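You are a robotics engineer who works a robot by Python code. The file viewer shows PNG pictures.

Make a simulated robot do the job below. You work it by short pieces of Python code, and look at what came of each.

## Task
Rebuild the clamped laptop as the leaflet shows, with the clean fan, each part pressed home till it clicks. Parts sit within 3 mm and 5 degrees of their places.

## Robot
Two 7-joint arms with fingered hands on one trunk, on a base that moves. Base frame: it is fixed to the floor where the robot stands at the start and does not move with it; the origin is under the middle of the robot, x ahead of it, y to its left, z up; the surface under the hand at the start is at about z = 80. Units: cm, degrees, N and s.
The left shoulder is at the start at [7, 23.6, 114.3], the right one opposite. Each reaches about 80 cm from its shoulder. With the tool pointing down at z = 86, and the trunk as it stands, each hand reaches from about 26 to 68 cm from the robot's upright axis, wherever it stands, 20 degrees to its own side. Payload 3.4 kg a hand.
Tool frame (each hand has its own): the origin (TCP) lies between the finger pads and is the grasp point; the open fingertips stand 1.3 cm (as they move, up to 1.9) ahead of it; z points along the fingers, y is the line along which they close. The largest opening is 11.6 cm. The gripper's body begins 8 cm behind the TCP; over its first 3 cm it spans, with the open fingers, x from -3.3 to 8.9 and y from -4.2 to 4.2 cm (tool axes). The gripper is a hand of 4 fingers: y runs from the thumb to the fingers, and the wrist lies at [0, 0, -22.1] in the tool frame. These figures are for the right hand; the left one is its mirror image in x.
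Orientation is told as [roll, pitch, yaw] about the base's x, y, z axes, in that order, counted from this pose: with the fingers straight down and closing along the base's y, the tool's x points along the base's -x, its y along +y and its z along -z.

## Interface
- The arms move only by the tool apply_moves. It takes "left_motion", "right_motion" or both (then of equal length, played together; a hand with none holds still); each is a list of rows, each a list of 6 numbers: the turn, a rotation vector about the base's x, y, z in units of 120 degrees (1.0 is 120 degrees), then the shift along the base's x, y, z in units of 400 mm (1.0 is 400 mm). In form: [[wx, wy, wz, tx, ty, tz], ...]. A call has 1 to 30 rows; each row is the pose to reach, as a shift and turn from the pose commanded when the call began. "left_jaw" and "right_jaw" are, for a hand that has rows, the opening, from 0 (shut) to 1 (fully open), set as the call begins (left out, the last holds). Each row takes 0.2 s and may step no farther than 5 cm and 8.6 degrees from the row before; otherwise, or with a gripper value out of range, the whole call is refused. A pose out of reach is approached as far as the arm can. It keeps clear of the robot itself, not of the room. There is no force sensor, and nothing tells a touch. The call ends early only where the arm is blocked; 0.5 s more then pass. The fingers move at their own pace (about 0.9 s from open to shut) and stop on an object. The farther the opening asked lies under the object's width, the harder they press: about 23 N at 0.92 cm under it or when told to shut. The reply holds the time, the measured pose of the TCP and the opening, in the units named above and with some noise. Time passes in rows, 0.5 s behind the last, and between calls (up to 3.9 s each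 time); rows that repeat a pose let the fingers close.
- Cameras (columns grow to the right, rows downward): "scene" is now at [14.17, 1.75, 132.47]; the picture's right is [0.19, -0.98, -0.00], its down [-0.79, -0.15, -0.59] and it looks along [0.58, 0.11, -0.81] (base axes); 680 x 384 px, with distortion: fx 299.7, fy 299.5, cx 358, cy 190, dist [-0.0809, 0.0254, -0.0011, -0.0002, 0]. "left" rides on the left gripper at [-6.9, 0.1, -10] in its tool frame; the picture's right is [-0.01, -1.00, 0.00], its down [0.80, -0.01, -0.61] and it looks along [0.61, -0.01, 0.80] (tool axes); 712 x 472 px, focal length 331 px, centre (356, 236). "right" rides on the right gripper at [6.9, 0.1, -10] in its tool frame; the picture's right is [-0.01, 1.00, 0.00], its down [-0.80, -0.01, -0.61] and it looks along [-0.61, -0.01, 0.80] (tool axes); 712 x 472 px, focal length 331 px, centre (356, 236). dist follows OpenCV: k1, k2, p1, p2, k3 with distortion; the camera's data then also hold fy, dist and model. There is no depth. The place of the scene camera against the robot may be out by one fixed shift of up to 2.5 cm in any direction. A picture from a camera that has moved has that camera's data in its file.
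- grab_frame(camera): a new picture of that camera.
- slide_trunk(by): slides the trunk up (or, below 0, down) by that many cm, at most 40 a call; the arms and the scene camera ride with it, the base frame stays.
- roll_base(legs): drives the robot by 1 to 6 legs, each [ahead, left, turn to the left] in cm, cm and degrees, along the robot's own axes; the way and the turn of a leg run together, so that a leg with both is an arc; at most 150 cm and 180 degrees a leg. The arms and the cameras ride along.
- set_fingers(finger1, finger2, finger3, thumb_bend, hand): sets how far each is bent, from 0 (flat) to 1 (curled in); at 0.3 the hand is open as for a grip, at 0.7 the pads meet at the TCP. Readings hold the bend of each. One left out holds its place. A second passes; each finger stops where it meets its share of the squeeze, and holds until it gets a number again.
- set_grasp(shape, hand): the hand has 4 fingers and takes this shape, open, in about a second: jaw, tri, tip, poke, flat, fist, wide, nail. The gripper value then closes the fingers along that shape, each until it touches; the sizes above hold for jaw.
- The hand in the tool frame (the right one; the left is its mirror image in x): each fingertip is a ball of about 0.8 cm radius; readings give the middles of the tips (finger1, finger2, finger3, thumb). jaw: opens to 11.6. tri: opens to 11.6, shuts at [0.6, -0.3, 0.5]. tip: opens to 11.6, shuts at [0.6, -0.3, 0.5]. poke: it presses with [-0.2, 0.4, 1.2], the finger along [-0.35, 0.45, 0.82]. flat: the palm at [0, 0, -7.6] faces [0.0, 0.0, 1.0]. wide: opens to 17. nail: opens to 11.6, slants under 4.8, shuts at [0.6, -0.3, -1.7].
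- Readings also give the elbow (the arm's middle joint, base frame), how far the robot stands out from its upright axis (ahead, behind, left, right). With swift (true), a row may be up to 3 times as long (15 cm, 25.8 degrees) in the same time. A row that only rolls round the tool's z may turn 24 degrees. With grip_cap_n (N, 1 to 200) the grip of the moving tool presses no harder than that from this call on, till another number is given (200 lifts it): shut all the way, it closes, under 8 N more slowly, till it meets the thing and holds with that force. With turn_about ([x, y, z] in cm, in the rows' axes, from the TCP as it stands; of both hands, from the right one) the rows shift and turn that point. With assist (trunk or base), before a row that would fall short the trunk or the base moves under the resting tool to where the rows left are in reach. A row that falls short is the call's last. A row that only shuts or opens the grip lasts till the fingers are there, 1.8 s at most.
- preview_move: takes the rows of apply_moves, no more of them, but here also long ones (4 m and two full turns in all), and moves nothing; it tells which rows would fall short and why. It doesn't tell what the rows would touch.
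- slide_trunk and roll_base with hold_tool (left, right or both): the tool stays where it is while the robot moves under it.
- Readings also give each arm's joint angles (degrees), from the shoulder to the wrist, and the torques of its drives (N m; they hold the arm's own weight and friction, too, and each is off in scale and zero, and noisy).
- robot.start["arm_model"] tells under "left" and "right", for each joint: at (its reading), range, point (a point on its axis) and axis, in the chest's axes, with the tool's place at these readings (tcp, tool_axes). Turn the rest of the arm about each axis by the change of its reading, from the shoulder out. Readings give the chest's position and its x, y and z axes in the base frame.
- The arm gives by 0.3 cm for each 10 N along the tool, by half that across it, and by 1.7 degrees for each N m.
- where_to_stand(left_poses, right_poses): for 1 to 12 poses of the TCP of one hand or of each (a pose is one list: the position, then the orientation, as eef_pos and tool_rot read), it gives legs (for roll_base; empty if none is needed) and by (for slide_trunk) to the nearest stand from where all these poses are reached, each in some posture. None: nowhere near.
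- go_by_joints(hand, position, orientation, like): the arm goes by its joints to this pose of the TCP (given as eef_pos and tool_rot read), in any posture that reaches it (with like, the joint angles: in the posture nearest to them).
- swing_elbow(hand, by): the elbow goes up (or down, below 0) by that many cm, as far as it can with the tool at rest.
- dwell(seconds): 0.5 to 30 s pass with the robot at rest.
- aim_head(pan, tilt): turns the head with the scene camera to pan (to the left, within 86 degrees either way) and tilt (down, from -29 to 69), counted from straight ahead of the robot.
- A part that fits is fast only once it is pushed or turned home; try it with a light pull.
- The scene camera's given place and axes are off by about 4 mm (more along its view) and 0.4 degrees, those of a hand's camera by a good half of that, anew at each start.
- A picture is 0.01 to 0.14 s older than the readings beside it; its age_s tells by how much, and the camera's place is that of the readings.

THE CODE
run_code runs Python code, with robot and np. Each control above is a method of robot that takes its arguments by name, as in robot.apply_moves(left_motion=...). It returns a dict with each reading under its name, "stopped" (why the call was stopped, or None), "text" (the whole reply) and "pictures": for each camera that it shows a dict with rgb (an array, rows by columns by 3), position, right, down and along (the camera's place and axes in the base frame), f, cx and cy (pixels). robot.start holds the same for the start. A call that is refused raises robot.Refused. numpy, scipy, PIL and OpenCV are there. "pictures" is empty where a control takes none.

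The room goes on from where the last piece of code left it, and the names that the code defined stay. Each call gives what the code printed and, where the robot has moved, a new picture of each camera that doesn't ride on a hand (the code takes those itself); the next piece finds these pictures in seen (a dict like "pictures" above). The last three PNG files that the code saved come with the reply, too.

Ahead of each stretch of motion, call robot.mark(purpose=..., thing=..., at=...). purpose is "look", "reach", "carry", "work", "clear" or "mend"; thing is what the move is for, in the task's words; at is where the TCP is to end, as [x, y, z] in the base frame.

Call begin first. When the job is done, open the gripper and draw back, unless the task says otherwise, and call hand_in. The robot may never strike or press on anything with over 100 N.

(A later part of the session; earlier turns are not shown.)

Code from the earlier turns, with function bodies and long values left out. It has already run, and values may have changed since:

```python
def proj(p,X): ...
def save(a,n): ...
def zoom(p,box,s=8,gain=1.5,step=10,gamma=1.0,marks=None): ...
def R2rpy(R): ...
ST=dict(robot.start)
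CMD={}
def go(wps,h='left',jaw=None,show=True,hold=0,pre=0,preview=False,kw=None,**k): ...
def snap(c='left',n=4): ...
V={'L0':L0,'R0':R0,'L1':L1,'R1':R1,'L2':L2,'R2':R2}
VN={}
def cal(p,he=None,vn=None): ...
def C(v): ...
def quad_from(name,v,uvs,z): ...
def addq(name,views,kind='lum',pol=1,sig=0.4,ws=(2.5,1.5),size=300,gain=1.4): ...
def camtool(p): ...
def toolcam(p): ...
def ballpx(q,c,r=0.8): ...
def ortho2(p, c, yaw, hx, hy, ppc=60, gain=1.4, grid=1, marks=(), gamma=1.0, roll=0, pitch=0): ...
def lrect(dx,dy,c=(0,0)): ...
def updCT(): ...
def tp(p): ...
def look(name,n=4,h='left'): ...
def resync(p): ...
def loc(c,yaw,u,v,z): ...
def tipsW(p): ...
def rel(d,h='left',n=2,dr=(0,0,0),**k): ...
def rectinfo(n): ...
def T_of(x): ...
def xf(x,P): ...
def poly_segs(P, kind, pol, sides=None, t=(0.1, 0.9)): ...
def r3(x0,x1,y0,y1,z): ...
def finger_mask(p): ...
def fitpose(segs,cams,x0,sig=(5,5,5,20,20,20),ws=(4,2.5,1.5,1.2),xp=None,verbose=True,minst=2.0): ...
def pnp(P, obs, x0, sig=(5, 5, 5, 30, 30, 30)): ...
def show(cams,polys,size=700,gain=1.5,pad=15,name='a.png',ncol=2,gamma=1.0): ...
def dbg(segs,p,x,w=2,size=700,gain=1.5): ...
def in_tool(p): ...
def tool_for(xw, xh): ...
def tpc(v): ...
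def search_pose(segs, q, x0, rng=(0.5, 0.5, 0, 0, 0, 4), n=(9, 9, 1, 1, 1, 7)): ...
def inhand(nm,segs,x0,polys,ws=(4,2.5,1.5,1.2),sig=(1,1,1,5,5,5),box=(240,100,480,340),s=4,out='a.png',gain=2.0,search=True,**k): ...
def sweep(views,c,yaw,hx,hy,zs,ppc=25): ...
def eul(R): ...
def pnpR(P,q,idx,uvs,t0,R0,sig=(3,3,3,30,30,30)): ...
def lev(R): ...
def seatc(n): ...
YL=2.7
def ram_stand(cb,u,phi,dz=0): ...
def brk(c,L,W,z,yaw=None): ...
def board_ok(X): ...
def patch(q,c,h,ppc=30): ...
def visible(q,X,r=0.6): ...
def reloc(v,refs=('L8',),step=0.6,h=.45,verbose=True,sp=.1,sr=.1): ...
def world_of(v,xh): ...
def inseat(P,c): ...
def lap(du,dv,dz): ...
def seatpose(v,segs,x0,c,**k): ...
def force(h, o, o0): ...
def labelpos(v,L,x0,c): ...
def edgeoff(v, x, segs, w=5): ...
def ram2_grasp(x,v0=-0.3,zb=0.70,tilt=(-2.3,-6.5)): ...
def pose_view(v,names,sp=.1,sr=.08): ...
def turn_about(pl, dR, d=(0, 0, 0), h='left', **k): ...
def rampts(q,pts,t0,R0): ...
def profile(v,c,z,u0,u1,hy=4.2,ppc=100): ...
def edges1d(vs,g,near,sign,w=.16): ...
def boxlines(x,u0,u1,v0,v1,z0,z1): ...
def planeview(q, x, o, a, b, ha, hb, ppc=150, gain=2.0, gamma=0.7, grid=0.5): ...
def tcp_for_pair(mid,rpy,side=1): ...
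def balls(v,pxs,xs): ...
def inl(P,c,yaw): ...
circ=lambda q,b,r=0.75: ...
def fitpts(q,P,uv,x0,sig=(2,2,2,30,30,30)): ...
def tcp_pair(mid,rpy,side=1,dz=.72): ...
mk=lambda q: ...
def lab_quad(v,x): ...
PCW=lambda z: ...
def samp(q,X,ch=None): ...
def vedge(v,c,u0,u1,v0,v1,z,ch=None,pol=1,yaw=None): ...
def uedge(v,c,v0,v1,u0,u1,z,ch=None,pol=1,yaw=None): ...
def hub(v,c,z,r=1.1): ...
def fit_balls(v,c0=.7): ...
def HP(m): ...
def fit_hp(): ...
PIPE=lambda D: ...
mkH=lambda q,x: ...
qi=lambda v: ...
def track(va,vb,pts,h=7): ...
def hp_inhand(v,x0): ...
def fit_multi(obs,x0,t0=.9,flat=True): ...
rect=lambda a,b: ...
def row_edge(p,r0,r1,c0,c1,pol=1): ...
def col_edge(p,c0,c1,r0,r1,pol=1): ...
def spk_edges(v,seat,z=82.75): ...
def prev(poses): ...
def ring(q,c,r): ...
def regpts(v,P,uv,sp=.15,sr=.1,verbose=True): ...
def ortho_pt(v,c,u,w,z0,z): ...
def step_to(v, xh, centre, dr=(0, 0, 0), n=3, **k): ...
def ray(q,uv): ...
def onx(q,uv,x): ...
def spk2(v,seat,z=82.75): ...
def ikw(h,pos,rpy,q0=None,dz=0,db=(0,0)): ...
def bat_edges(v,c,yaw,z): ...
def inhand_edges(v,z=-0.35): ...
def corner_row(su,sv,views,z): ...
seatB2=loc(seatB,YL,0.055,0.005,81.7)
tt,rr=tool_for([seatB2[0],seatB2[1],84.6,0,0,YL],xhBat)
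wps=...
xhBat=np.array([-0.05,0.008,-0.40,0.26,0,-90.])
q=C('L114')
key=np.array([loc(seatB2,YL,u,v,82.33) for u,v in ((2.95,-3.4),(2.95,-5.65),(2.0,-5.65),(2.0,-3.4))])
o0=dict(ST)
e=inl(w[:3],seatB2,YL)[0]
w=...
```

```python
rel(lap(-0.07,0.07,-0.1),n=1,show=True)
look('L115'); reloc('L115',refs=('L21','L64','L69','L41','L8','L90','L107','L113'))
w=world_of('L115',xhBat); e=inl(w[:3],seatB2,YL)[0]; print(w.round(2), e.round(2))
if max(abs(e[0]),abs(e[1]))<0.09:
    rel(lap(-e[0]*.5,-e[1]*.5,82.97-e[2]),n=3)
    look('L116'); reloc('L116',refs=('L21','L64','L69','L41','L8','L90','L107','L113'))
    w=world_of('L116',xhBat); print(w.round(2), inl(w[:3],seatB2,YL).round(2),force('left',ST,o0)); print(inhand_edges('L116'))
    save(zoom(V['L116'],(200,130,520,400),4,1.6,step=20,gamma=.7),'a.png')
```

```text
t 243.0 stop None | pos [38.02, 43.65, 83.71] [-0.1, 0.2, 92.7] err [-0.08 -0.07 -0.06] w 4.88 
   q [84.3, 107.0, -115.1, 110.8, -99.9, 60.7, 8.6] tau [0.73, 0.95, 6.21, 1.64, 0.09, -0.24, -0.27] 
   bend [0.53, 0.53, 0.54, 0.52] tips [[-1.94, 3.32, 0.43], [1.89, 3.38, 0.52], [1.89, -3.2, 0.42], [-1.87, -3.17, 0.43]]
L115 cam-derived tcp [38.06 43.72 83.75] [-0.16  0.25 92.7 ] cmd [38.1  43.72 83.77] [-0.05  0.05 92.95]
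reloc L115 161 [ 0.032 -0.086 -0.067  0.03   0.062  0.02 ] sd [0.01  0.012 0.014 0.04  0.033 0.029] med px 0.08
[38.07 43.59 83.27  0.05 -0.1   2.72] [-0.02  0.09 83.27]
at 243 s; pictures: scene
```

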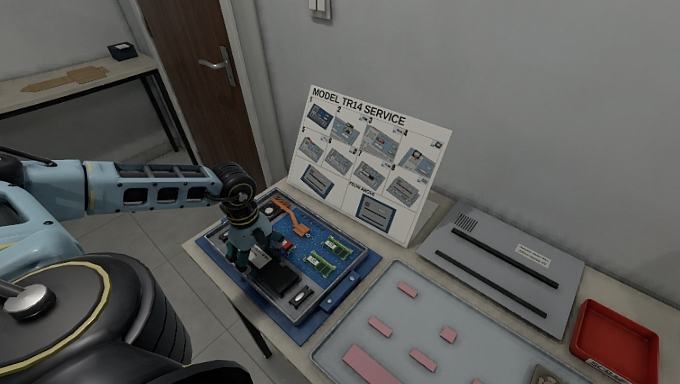

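```python
rel(lap(0.0,-0.07,-0.34),n=3)
look('L116'); reloc('L116',refs=('L21','L64','L69','L41','L8','L90','L107','L113'))
w=world_of('L116',xhBat); print(w.round(2), inl(w[:3],seatB2,YL).round(2),force('left',ST,o0)); print(inhand_edges('L116'))
save(zoom(V['L116'],(200,130,520,400),4,1.6,step=20,gamma=.7),'a.png')
```

```text
t 243.9 stop None | pos [37.97, 43.48, 83.52] [-0.1, 0.1, 92.7] err [-0.14 -0.17  0.09] w 4.88 
   q [84.1, 106.6, -115.4, 110.7, -100.1, 60.3, 8.9] tau [0.59, 1.61, 6.24, 1.8, -0.05, -0.12, -0.24] 
   bend [0.53, 0.53, 0.54, 0.52] tips [[-1.94, 3.32, 0.43], [1.89, 3.38, 0.52], [1.89, -3.2, 0.42], [-1.87, -3.17, 0.43]]
L116 cam-derived tcp [38.09 43.53 83.49] [-0.1   0.05 92.7 ] cmd [38.11 43.65 83.43] [-0.05  0.05 92.95]
reloc L116 157 [ 0.006  0.02  -0.028 -0.047  0.043  0.057] sd [0.01  0.012 0.014 0.041 0.033 0.029] med px 0.1
[38.09 43.49 83.07  0.16 -0.06  2.76] [[-0.01 -0.   83.07]] [-0.1 -0.4  0.7]
{'far': [2.736, 2.696], 'near': [-2.763, -2.693], 'end': [-9.807, -10.402], 'lab': [-2.095, 1.826, -1.835, 1.825, -1.842]}
at 244 s; pictures: scene, a.png
```

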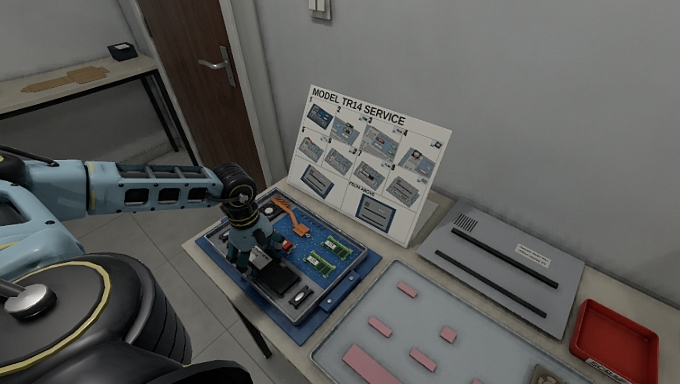

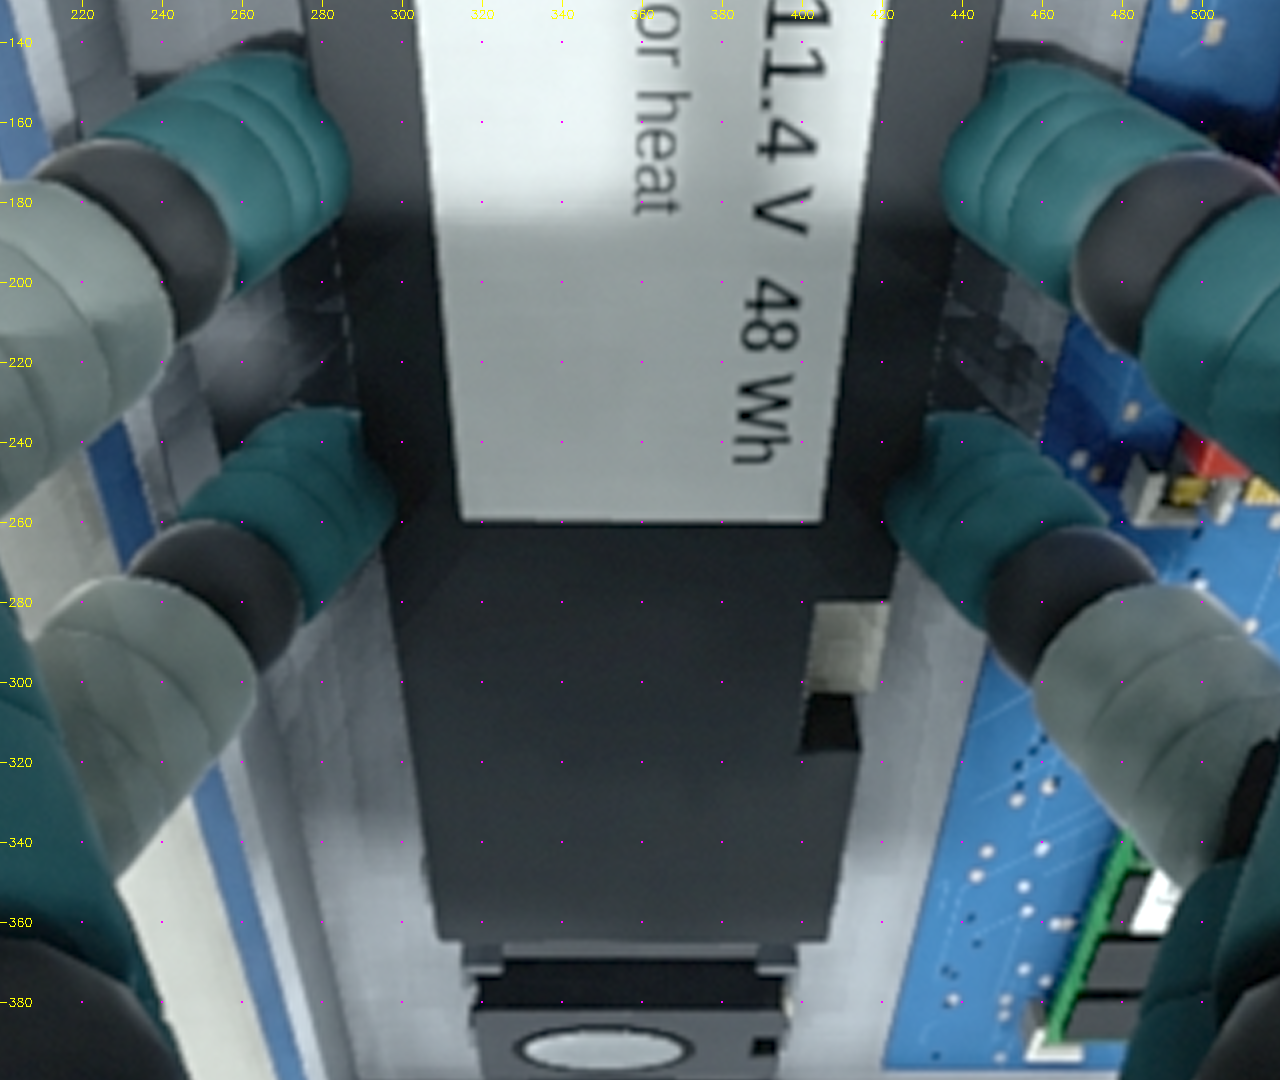

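```python
def endrow(v): return round(row_edge(V[v],359,368,330,385,1),2), round(row_edge(V[v],255,264,325,395,-1),2)
print([endrow(v) for v in ('L111','L112','L113','L114','L115','L116')])
rel(lap(0.0,-0.04,-0.17),n=2)
look('L117'); reloc('L117',refs=('L21','L64','L69','L41','L8','L90','L107','L113'))
w=world_of('L117',xhBat); print(w.round(2), inl(w[:3],seatB2,YL).round(2),force('left',ST,o0)); print(inhand_edges('L117'),endrow('L117'))
save(zoom(V['L117'],(200,130,520,400),4,1.6,step=20,gamma=.7),'a.png')
s=snap('scene',6); save(zoom(s,(190,200,340,330),8,1.8,step=20,gamma=.7),'b.png')
```

```text
[(np.float64(367.03), np.float64(259.9)), (np.float64(366.25), np.float64(259.81)), (np.float64(366.27), np.float64(259.76)), (np.float64(360.37), np.float64(259.76)), (np.float64(360.42), np.float64(259.76)), (np.float64(365.05), np.float64(259.71))]
t 244.7 stop None | pos [37.99, 43.51, 83.44] [-0.1, 0.2, 92.7] err [-0.12 -0.1   0.18] w 4.88 
   q [83.9, 106.4, -115.6, 110.5, -100.1, 60.0, 9.0] tau [0.46, 1.36, 5.96, 2.08, 0.18, -0.07, -0.25] 
   bend [0.53, 0.53, 0.54, 0.52] tips [[-1.94, 3.32, 0.43], [1.89, 3.38, 0.52], [1.89, -3.2, 0.42], [-1.87, -3.17, 0.43]]
L117 cam-derived tcp [38.04 43.61 83.32] [-0.11  0.16 92.78] cmd [38.11 43.61 83.26] [-0.05  0.05 92.95]
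reloc L117 149 [ 0.069 -0.069 -0.032 -0.02   0.042 -0.044] sd [0.011 0.012 0.015 0.042 0.034 0.031] med px 0.1
[38.1  43.49 82.89  0.08 -0.07  2.74] [[-0.01 -0.01 82.89]] [0.1 0.5 1. ]
{'far': [2.728, 2.718], 'near': [-2.749, -2.719], 'end': [-9.904, -9.935], 'lab': [-2.105, 1.829, -1.834, 1.822, -1.834]} (np.float64(366.37), np.float64(259.87))
at 245 s; pictures: scene, a.png, b.png
```

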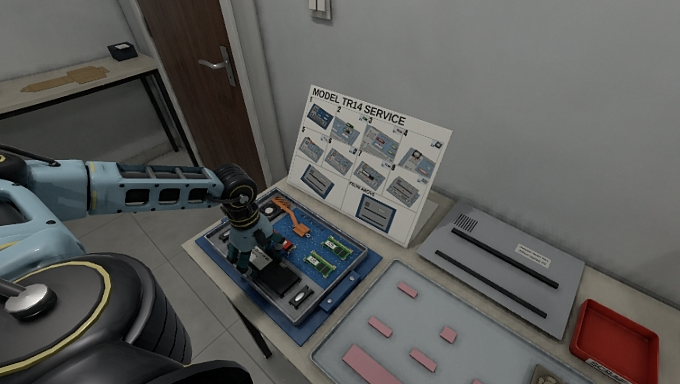

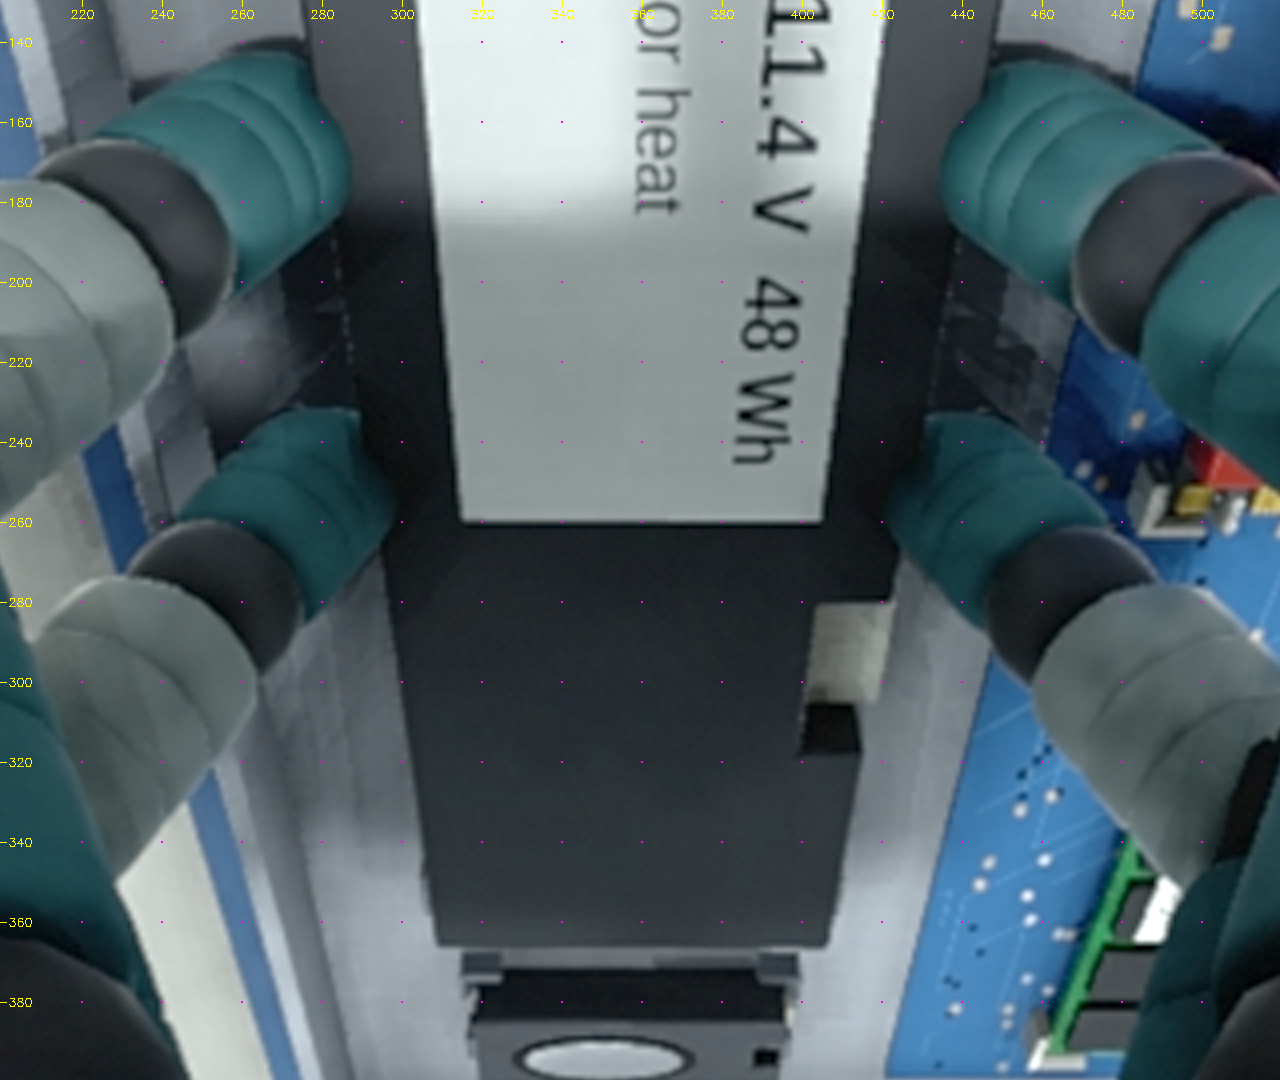

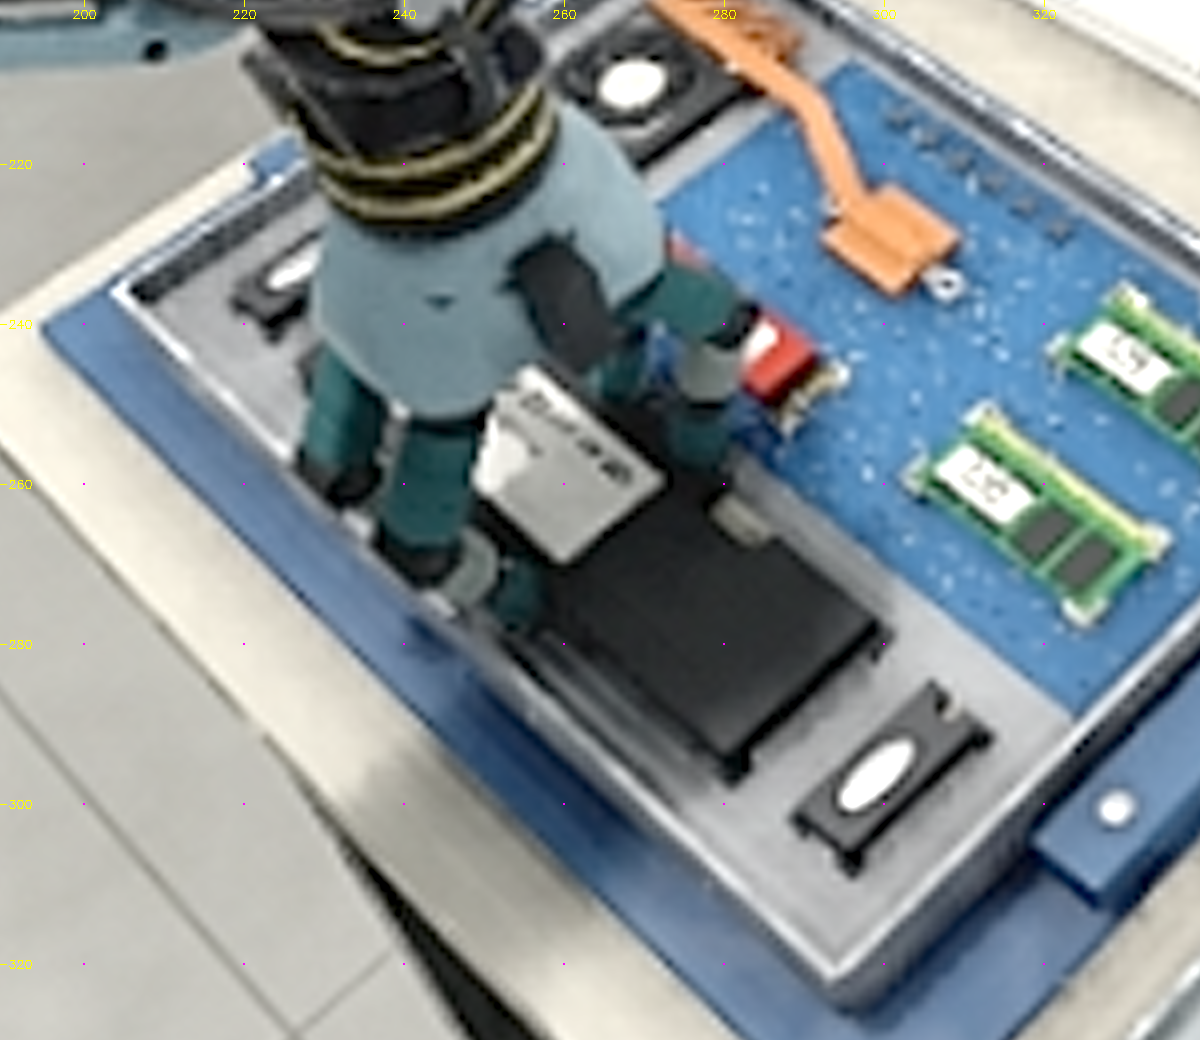

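```python
p0,R0=CMD['left']
robot.mark(purpose='work',thing='battery',at=[float(p0[0]),float(p0[1]),85.0])
go([(p0+[0,0,1.75],R2rpy(R0))],jaw=0.49,n=3,pre=2,ease=False)
look('L118'); reloc('L118',refs=('L21','L64','L69','L41','L8','L90','L107','L113'))
print(tpc('L118')[0].round(2),bat_edges('L118',seatB2,YL,82.9))
save(ortho2(C('L118'),np.r_[seatB2[:2],82.9],YL,6,12,60,1.6,1,[rect(2.75,10)],.7),'b.png')
```

```text
t 246.6 stop None | pos [37.94, 43.5, 85.09] [-0.2, 0.2, 92.7] err [-0.17 -0.11  0.08] w 5.7 
   q [84.1, 108.6, -112.7, 112.5, -99.6, 63.1, 8.3] tau [0.75, 2.09, 5.95, 2.29, 0.21, -0.1, -0.23] 
   bend [0.5, 0.5, 0.51, 0.5] tips [[-1.88, 3.66, 0.5], [1.95, 3.57, 0.54], [1.93, -3.55, 0.56], [-1.9, -3.68, 0.49]]
L118 cam-derived tcp [37.97 43.6  85.  ] [-0.19  0.19 92.77] cmd [38.11 43.61 85.01] [-0.05  0.05 92.95]
reloc L118 215 [ 0.034 -0.086  0.014  0.039  0.054 -0.041] sd [0.01  0.013 0.013 0.04  0.035 0.028] med px 0.1
[37.99 43.52 85.01] {'far': [2.715, 2.741], 'near': [-2.759, -2.729], 'end': [-10.013, -10.025], 'lab': [-2.088, 1.834, -1.842, 1.821, -1.841]}
at 247 s; pictures: scene, b.png
```

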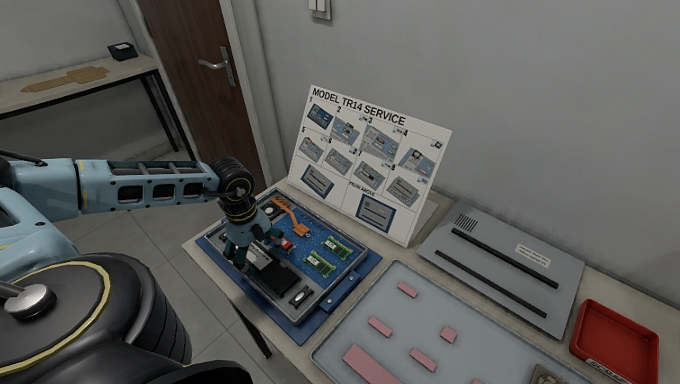

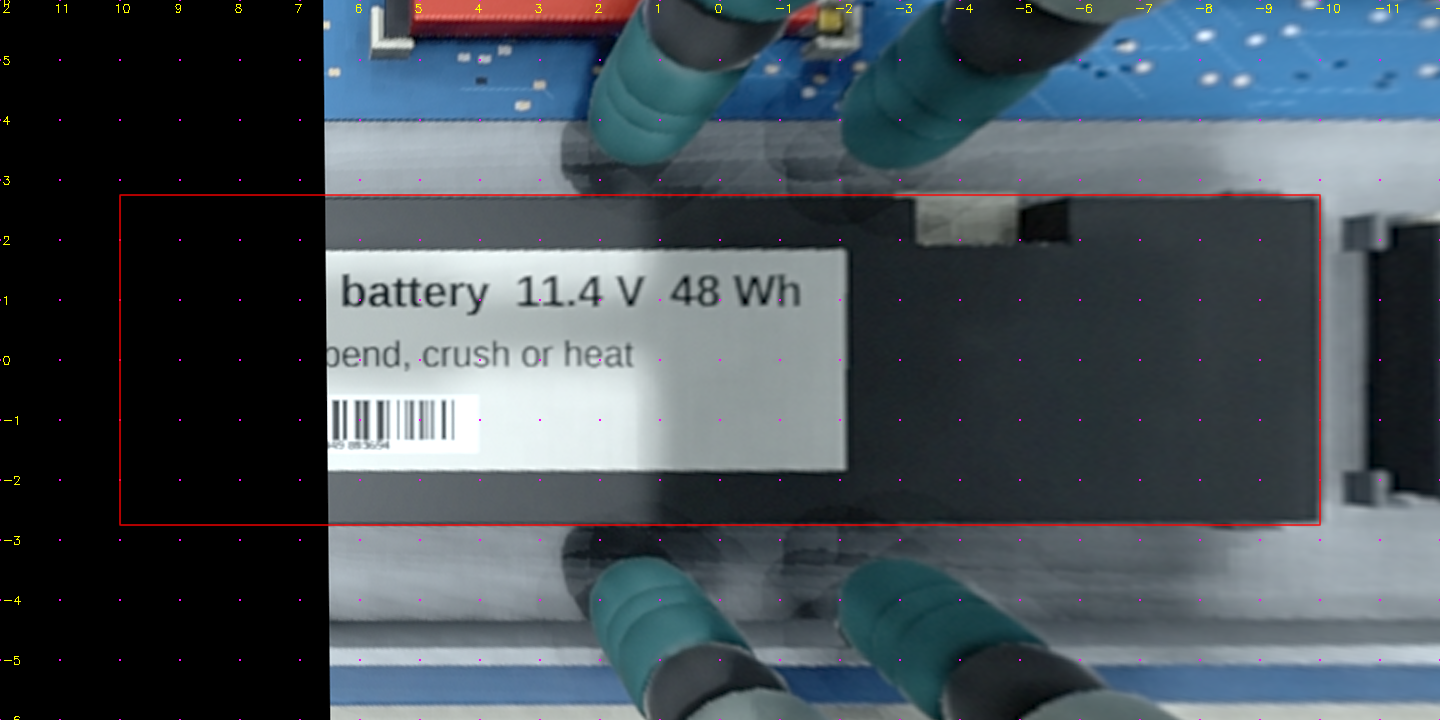

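```python
p0,R0=CMD['left']
go([(p0+[0.1,0,-0.4],R2rpy(R0))],jaw=0,n=2,pre=2,ease=False,kw=dict(grip_cap_n=25),show=False)
o0=dict(ST)
rel([0,0,-1.3],n=4,hold=1)
look('L119'); reloc('L119',refs=('L21','L64','L69','L41','L8','L90','L107','L113'))
print(force('left',ST,o0),tpc('L119')[0].round(2),bat_edges('L119',seatB2,YL,82.9))
save(ortho2(C('L119'),np.r_[seatB2[:2],82.9],YL,6,12,60,1.6,1,[rect(2.75,10)],.7),'b.png')
```

```text
t 251.0 stop None | pos [38.02, 43.53, 84.44] [-0.5, -0.2, 92.8] err [-0.19 -0.08  1.13] w 0.0 
   q [83.3, 106.8, -113.6, 111.2, -100.0, 61.1, 9.2] tau [-3.94, -0.55, -1.32, 3.63, 1.22, -0.67, -0.29] 
   bend [0.71, 0.72, 0.72, 0.7] tips [[-1.9, 0.62, 0.4], [1.85, 0.49, 0.43], [1.85, -0.37, 0.41], [-1.93, -0.24, 0.41]]
L119 cam-derived tcp [38.14 43.32 84.24] [-0.33 -0.16 92.83] cmd [38.21 43.61 83.31] [-0.05  0.05 92.95]
reloc L119 238 [ 0.018  0.083  0.009  0.058 -0.008 -0.014] sd [0.012 0.012 0.016 0.042 0.044 0.027] med px 0.11
[-1.   5.7 23.5] [38.15 43.42 84.24] {'far': [2.626, 2.715], 'near': [-2.728, -2.697], 'end': [-9.867, -9.888], 'lab': [-1.52, 1.806, -1.795, 1.809, -1.818]}
at 251 s; pictures: scene, b.png
```

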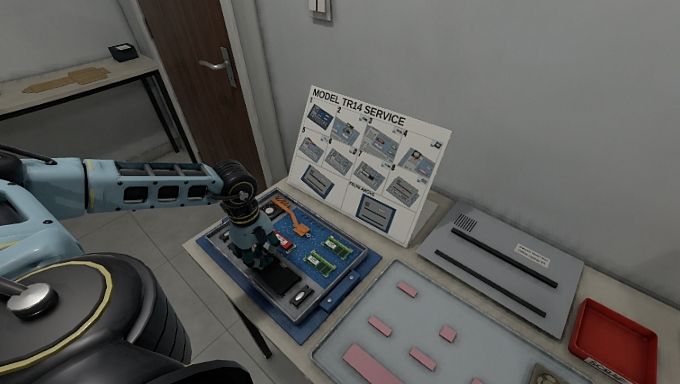

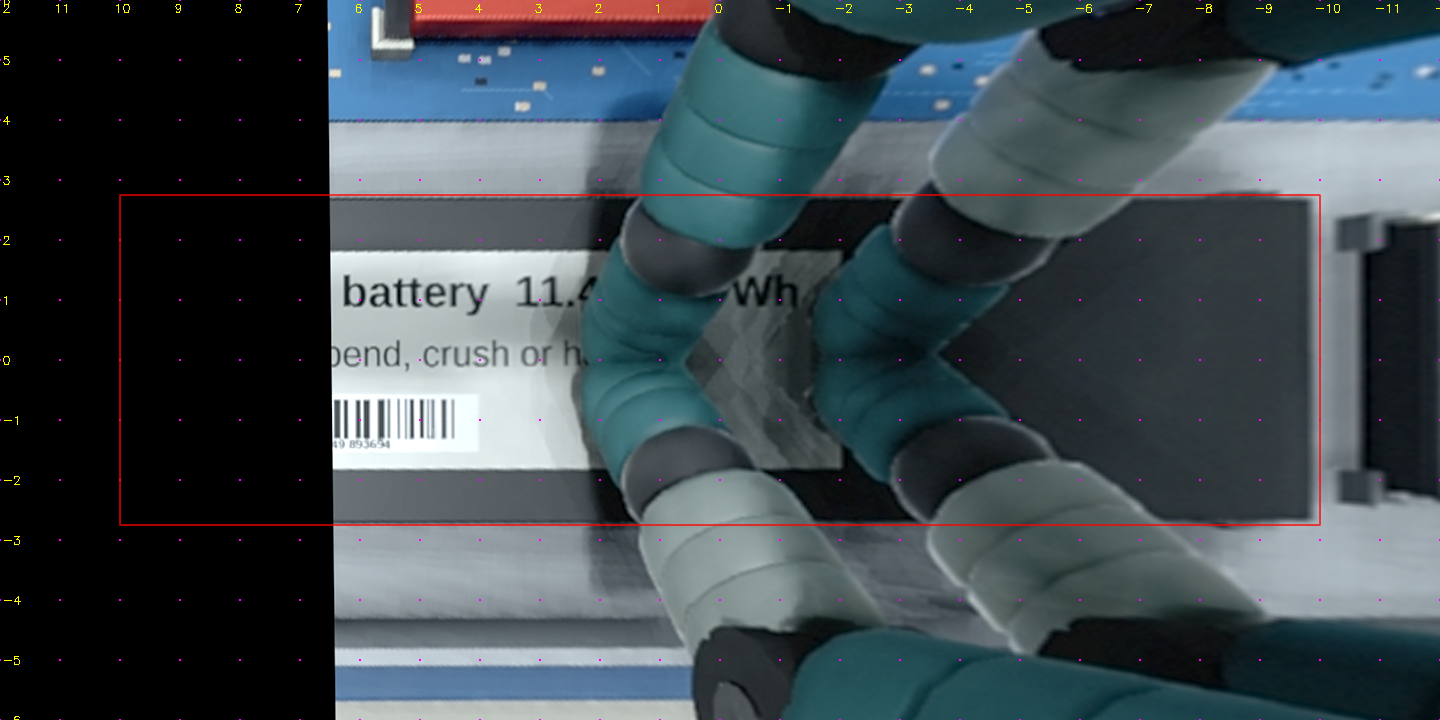

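```python
p0,R0=CMD['left']
robot.mark(purpose='clear',thing='battery',at=[float(p0[0]),float(p0[1]),86.5])
rel([0,0,1.8],n=2,show=False)
rel([0.3,0,1.4],n=2,jaw=0.45)
look('L120'); reloc('L120',refs=('L21','L64','L69','L41','L8','L90','L107','L113'))
print(tpc('L120')[0].round(2)); print(bat_edges('L118',seatB2,YL,82.9)); print(bat_edges('L120',seatB2,YL,82.9)); print(bat_edges('L120',seatB2,YL,82.8))
save(ortho2(C('L120'),np.r_[seatB2[:2],82.8],YL,6,12,60,1.6,1,[rect(2.75,10)],.7),'b.png')
save(zoom(V['L120'],(0,0,712,472),2,1.3,step=50,gamma=.8),'a.png')
```

```text
t 252.9 stop None | pos [38.27, 43.47, 86.58] [-0.2, 0.2, 92.6] err [-0.24 -0.14  0.07] w 5.06 
   q [86.7, 109.3, -112.1, 113.3, -99.3, 66.3, 8.2] tau [0.6, 1.39, 6.24, 1.88, 0.11, -0.14, -0.26] 
   bend [0.52, 0.52, 0.53, 0.52] tips [[-1.83, 3.28, 0.49], [1.91, 3.38, 0.54], [1.84, -3.32, 0.47], [-1.86, -3.37, 0.47]]
L120 cam-derived tcp [38.33 43.51 86.47] [-0.13  0.18 92.73] cmd [38.51 43.61 86.51] [-0.05  0.05 92.95]
reloc L120 227 [ 0.104 -0.081 -0.022  0.015 -0.022 -0.002] sd [0.013 0.015 0.015 0.045 0.045 0.03 ] med px 0.1
[38.44 43.43 86.45]
{'far': [2.715, 2.741], 'near': [-2.759, -2.729], 'end': [-10.013, -10.025], 'lab': [-2.088, 1.834, -1.842, 1.821, -1.841]}
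{'far': [2.707, 2.838], 'near': [-2.723, -2.695], 'end': [-9.883, -9.89], 'lab': [-2.033, 1.826, -1.818, 1.814, -1.816]}
{'far': [2.729, 2.729], 'near': [-2.744, -2.716], 'end': [-10.008, -10.015], 'lab': [-2.1, 1.839, -1.831, 1.827, -1.829]}
at 253 s; pictures: scene, b.png, a.png
```

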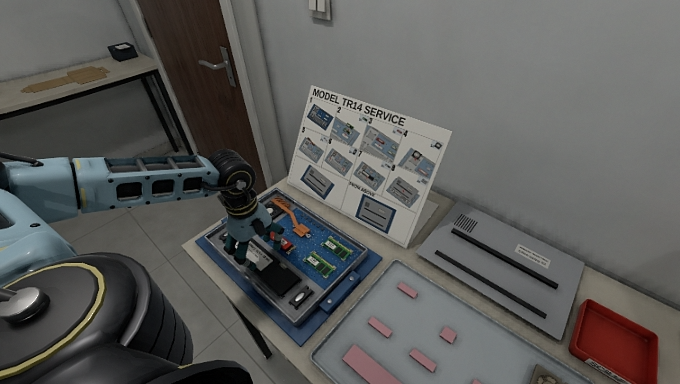

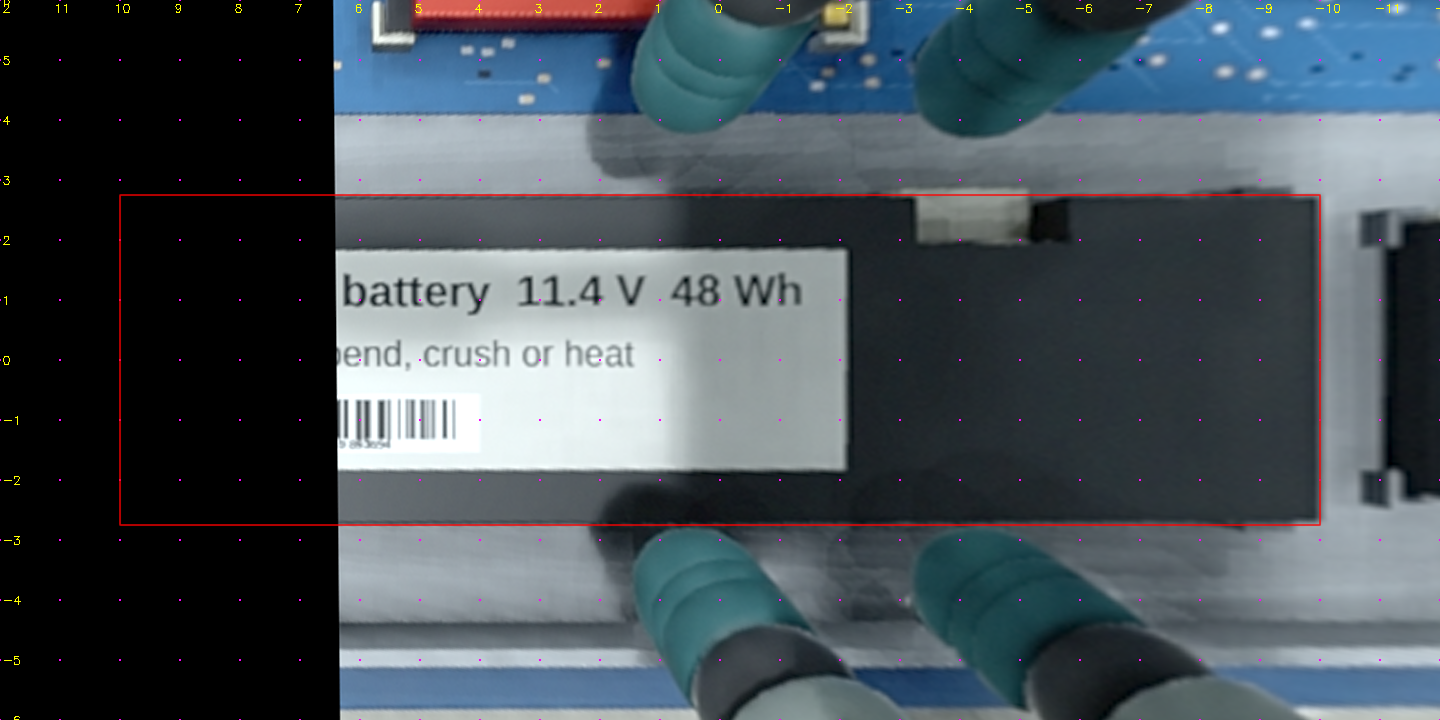

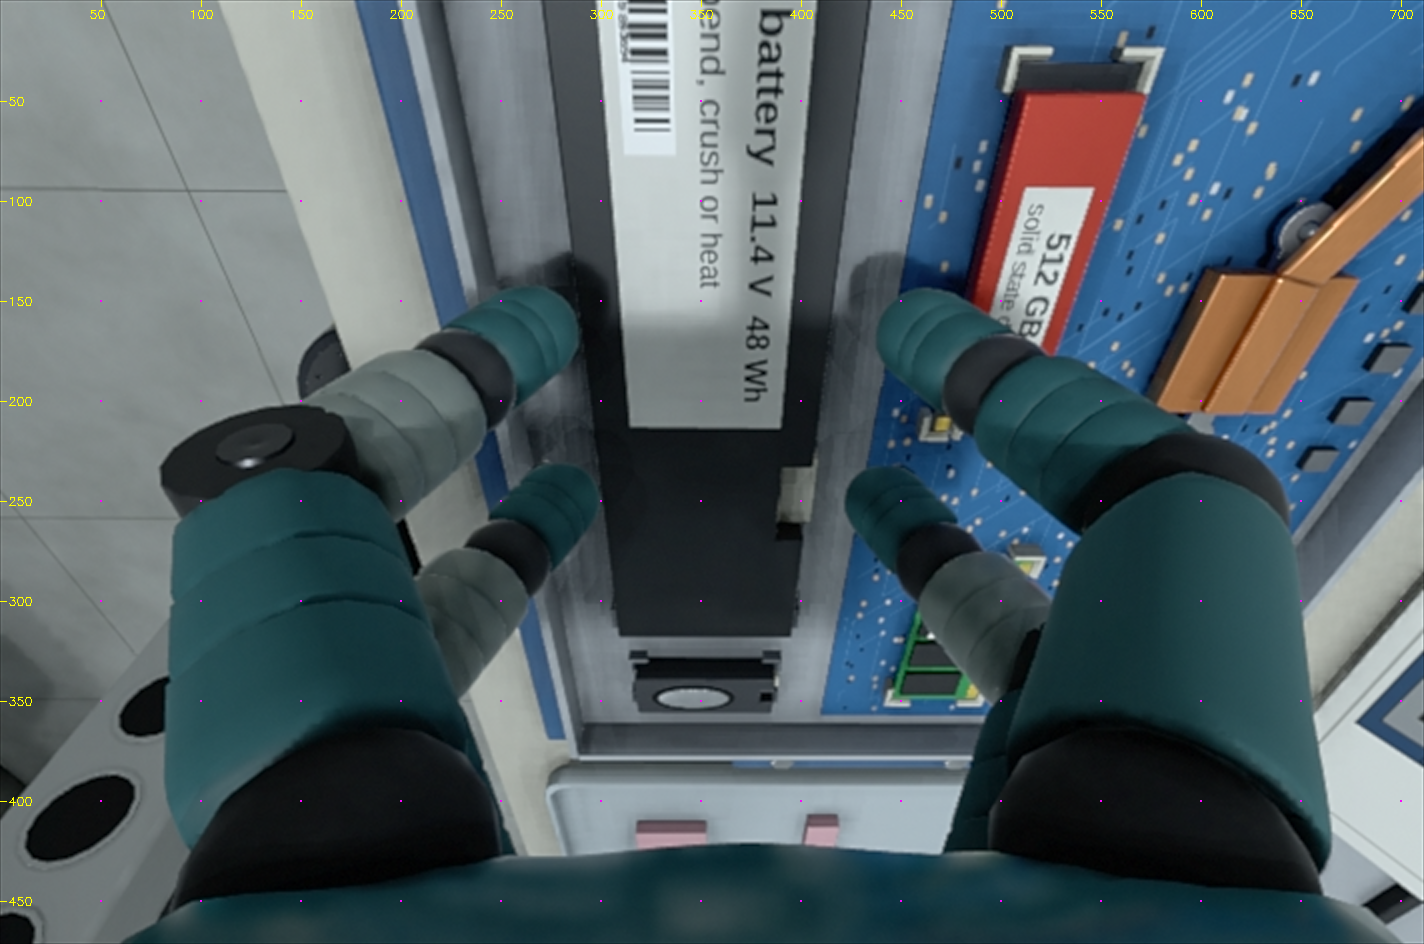

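```python
V['S120']=snap('scene',8)
save(zoom(V['S120'],(400,180,610,360),7,1.5,step=20,gamma=.8),'a.png')
save(zoom(V['S120'],(280,75,460,255),8,1.2,step=None,gamma=1),'b.png')
cc=np.array([77.5,2.5,82.])
vis=[]
for k in [k for k in V]:
    try: q=C(k)
    except Exception as e: continue
    n=0
    for X in (cc+[11,16,0],cc+[11,-16,0],cc+[-11,16,0],cc+[-11,-16,0],cc):
        uv=proj(q,X)
        if (X-q['position'])@q['along']>0 and 5<uv[0]<q['rgb'].shape[1]-5 and 5<uv[1]<min(410,q['rgb'].shape[0]): n+=1
    if n>=2: vis.append((k,n,round(float(np.linalg.norm(q['position']-cc)),1),k in VN))
print(vis)
```

```text
[('R0', 5, 54.0, True), ('R1', 5, 49.7, True), ('L8', 2, 49.1, True), ('S8', 5, 74.2, True), ('S0', 5, 79.8, True), ('S1', 5, 74.2, True), ('S18', 5, 74.6, False), ('S21', 5, 74.4, False), ('S43', 5, 74.3, False), ('L65', 2, 40.1, False), ('L68', 2, 39.7, False), ('S82', 5, 74.3, False), ('L96', 3, 38.5, False), ('L97', 2, 37.7, False), ('L98', 2, 37.7, False), ('L99', 2, 37.7, False), ('L100', 2, 37.7, False), ('L101', 3, 38.3, False), ('S120', 5, 79.9, False)]
at 253 s; pictures: a.png, b.png
```

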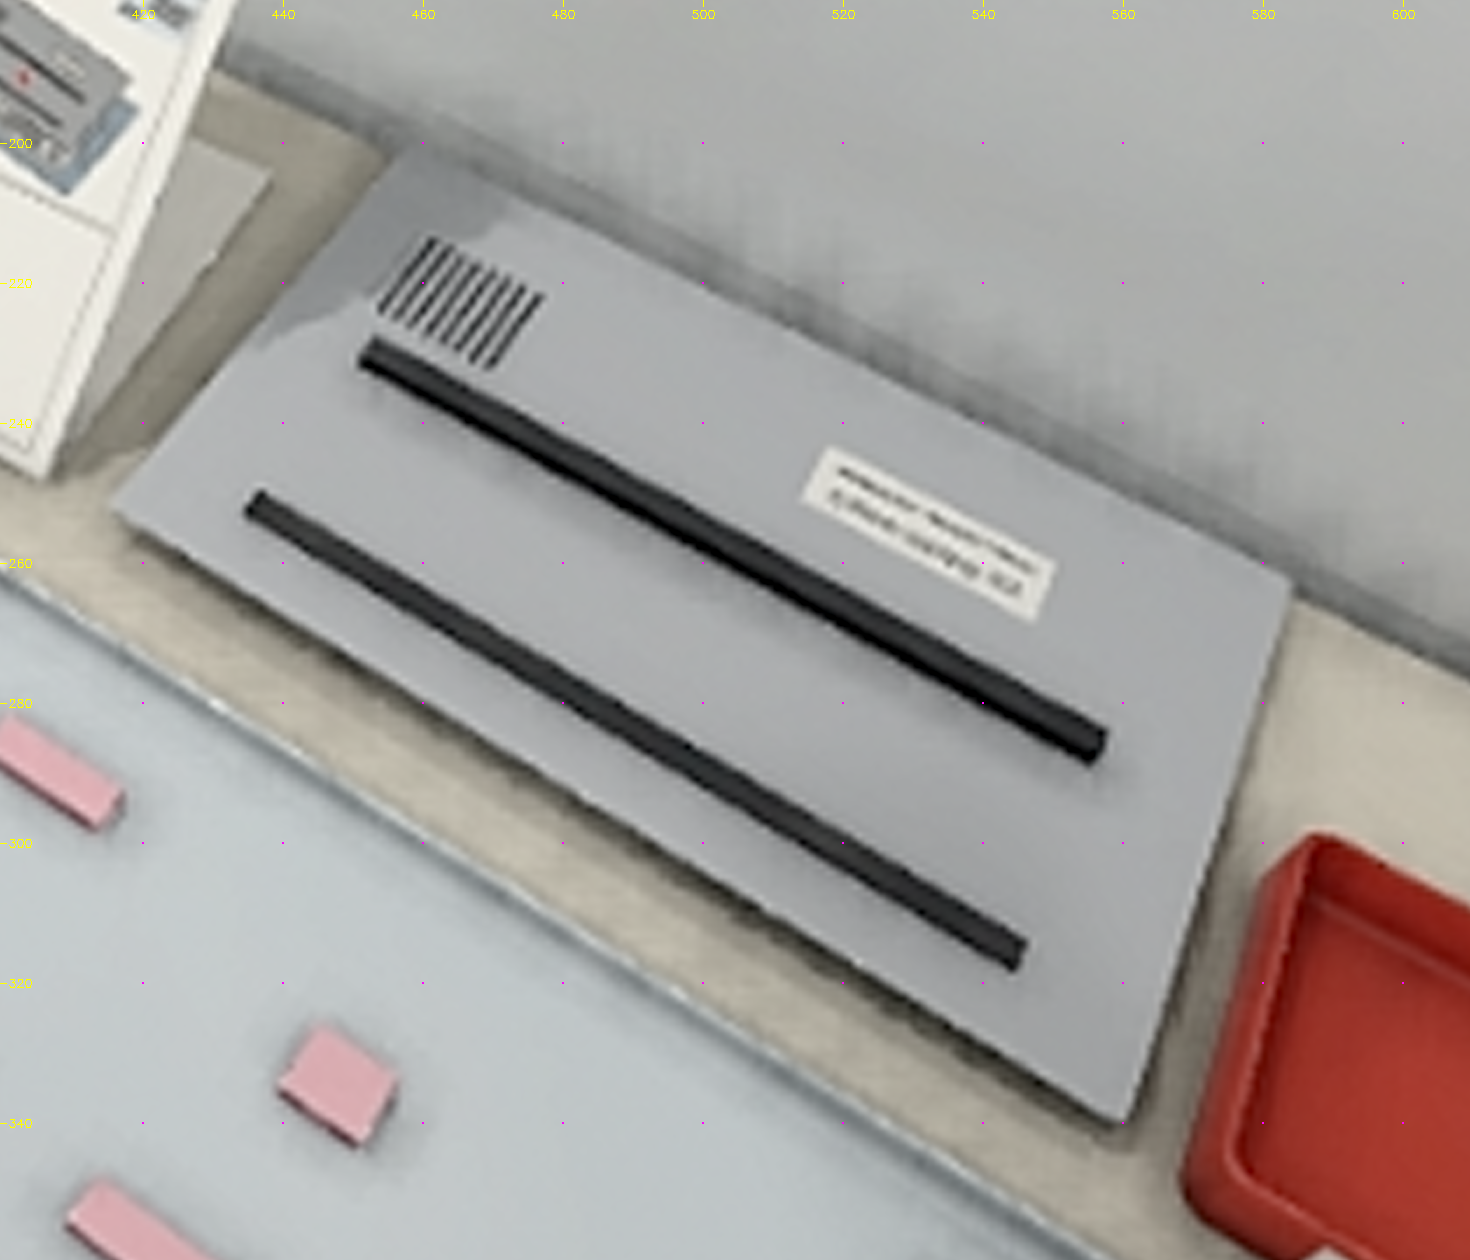

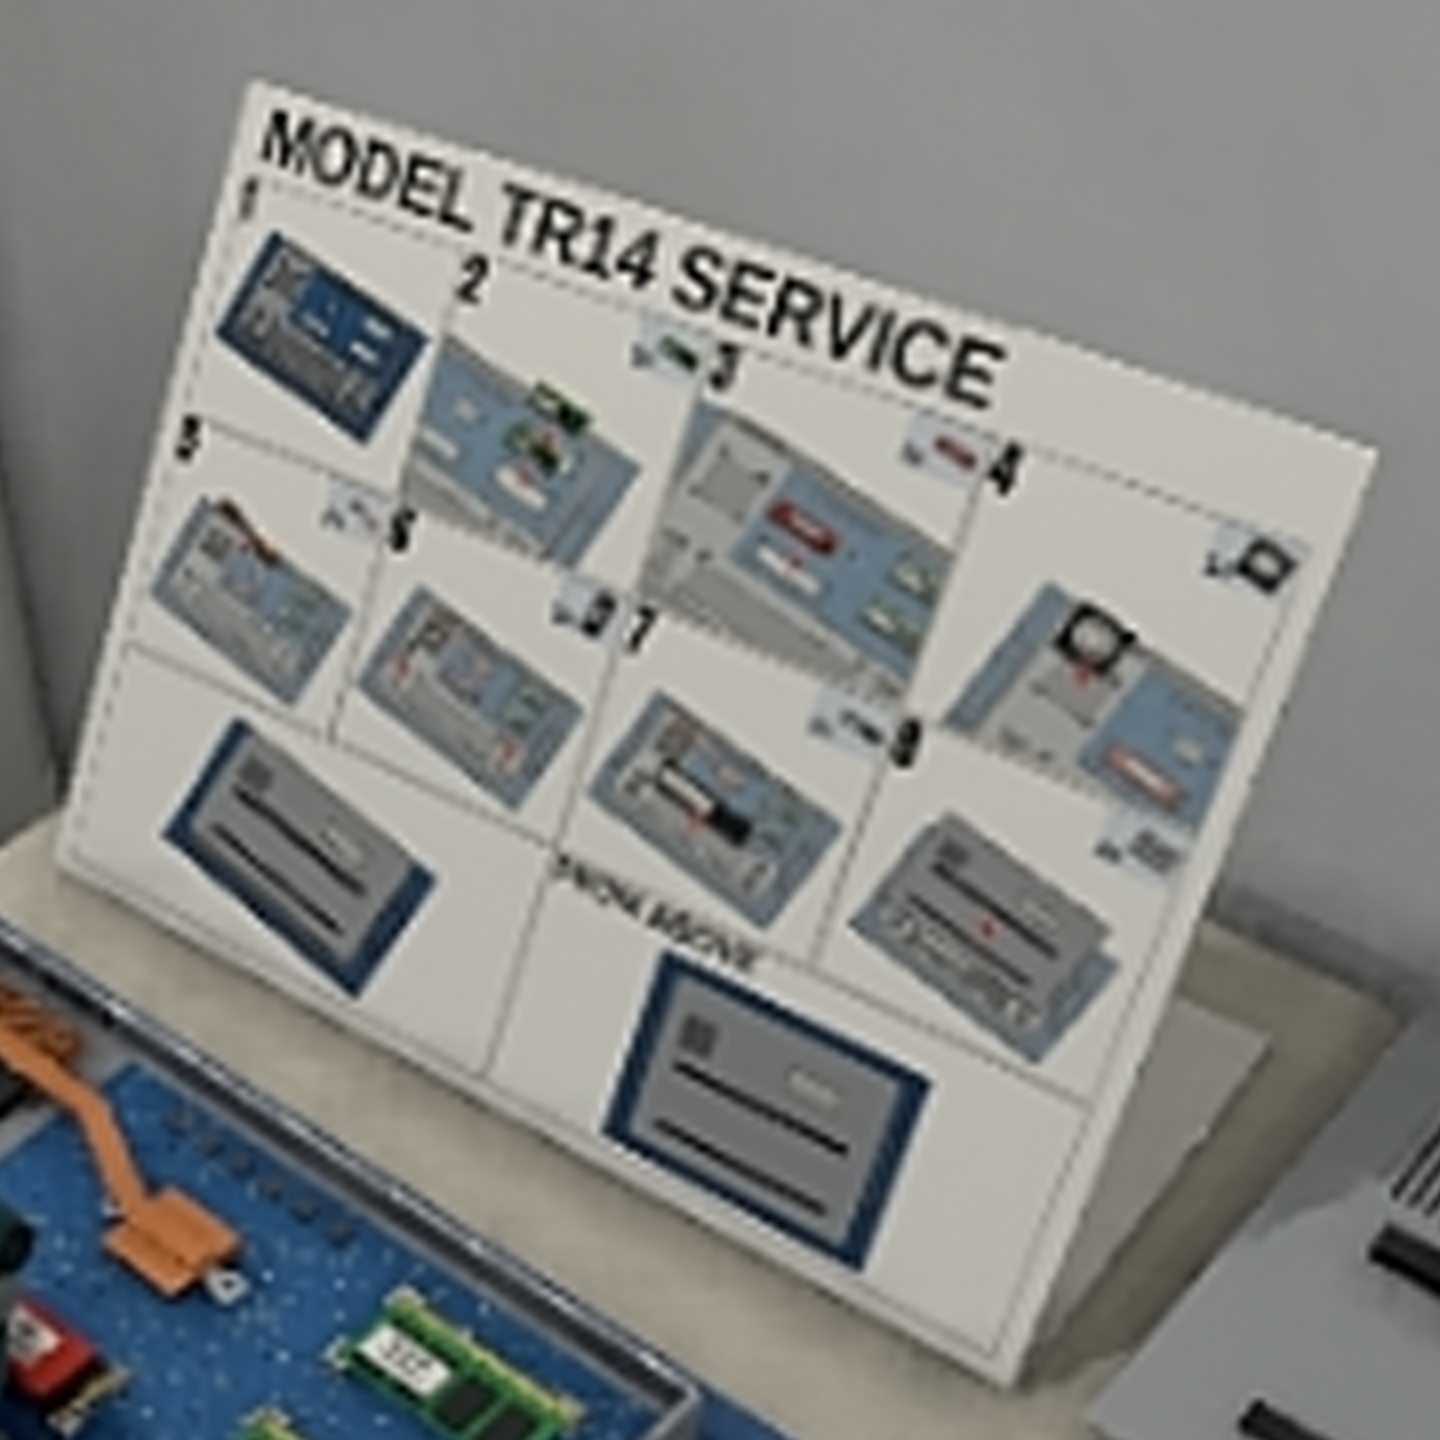

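```python
for v in ('R0','R1'):
    q=C(v); uv=proj(q,np.array([cc+[13,18,0],cc+[13,-18,0],cc+[-13,18,0],cc+[-13,-18,0]])); print(v,q['position'].round(1),uv.round())
    b=[max(uv[:,0].min()-5,0),max(uv[:,1].min()-5,0),min(uv[:,0].max()+5,712),min(uv[:,1].max()+5,472)]
    s=min(1400/(b[2]-b[0]),1100/(b[3]-b[1]))
    save(zoom(V[v],b,int(s),1.4,step=20,gamma=.8),v+'.png')
save(zoom(V['L101'],(380,150,712,420),4,1.4,step=20,gamma=.8),'c.png')
```

```text
R0 [ 38.9 -11.3 117.2] [[537. 346.]
 [335. 347.]
 [601. 227.]
 [326. 229.]]
R1 [ 49.  -18.2 117.1] [[600. 308.]
 [375. 309.]
 [702. 155.]
 [381. 156.]]
at 253 s; pictures: R0.png, R1.png, c.png
```

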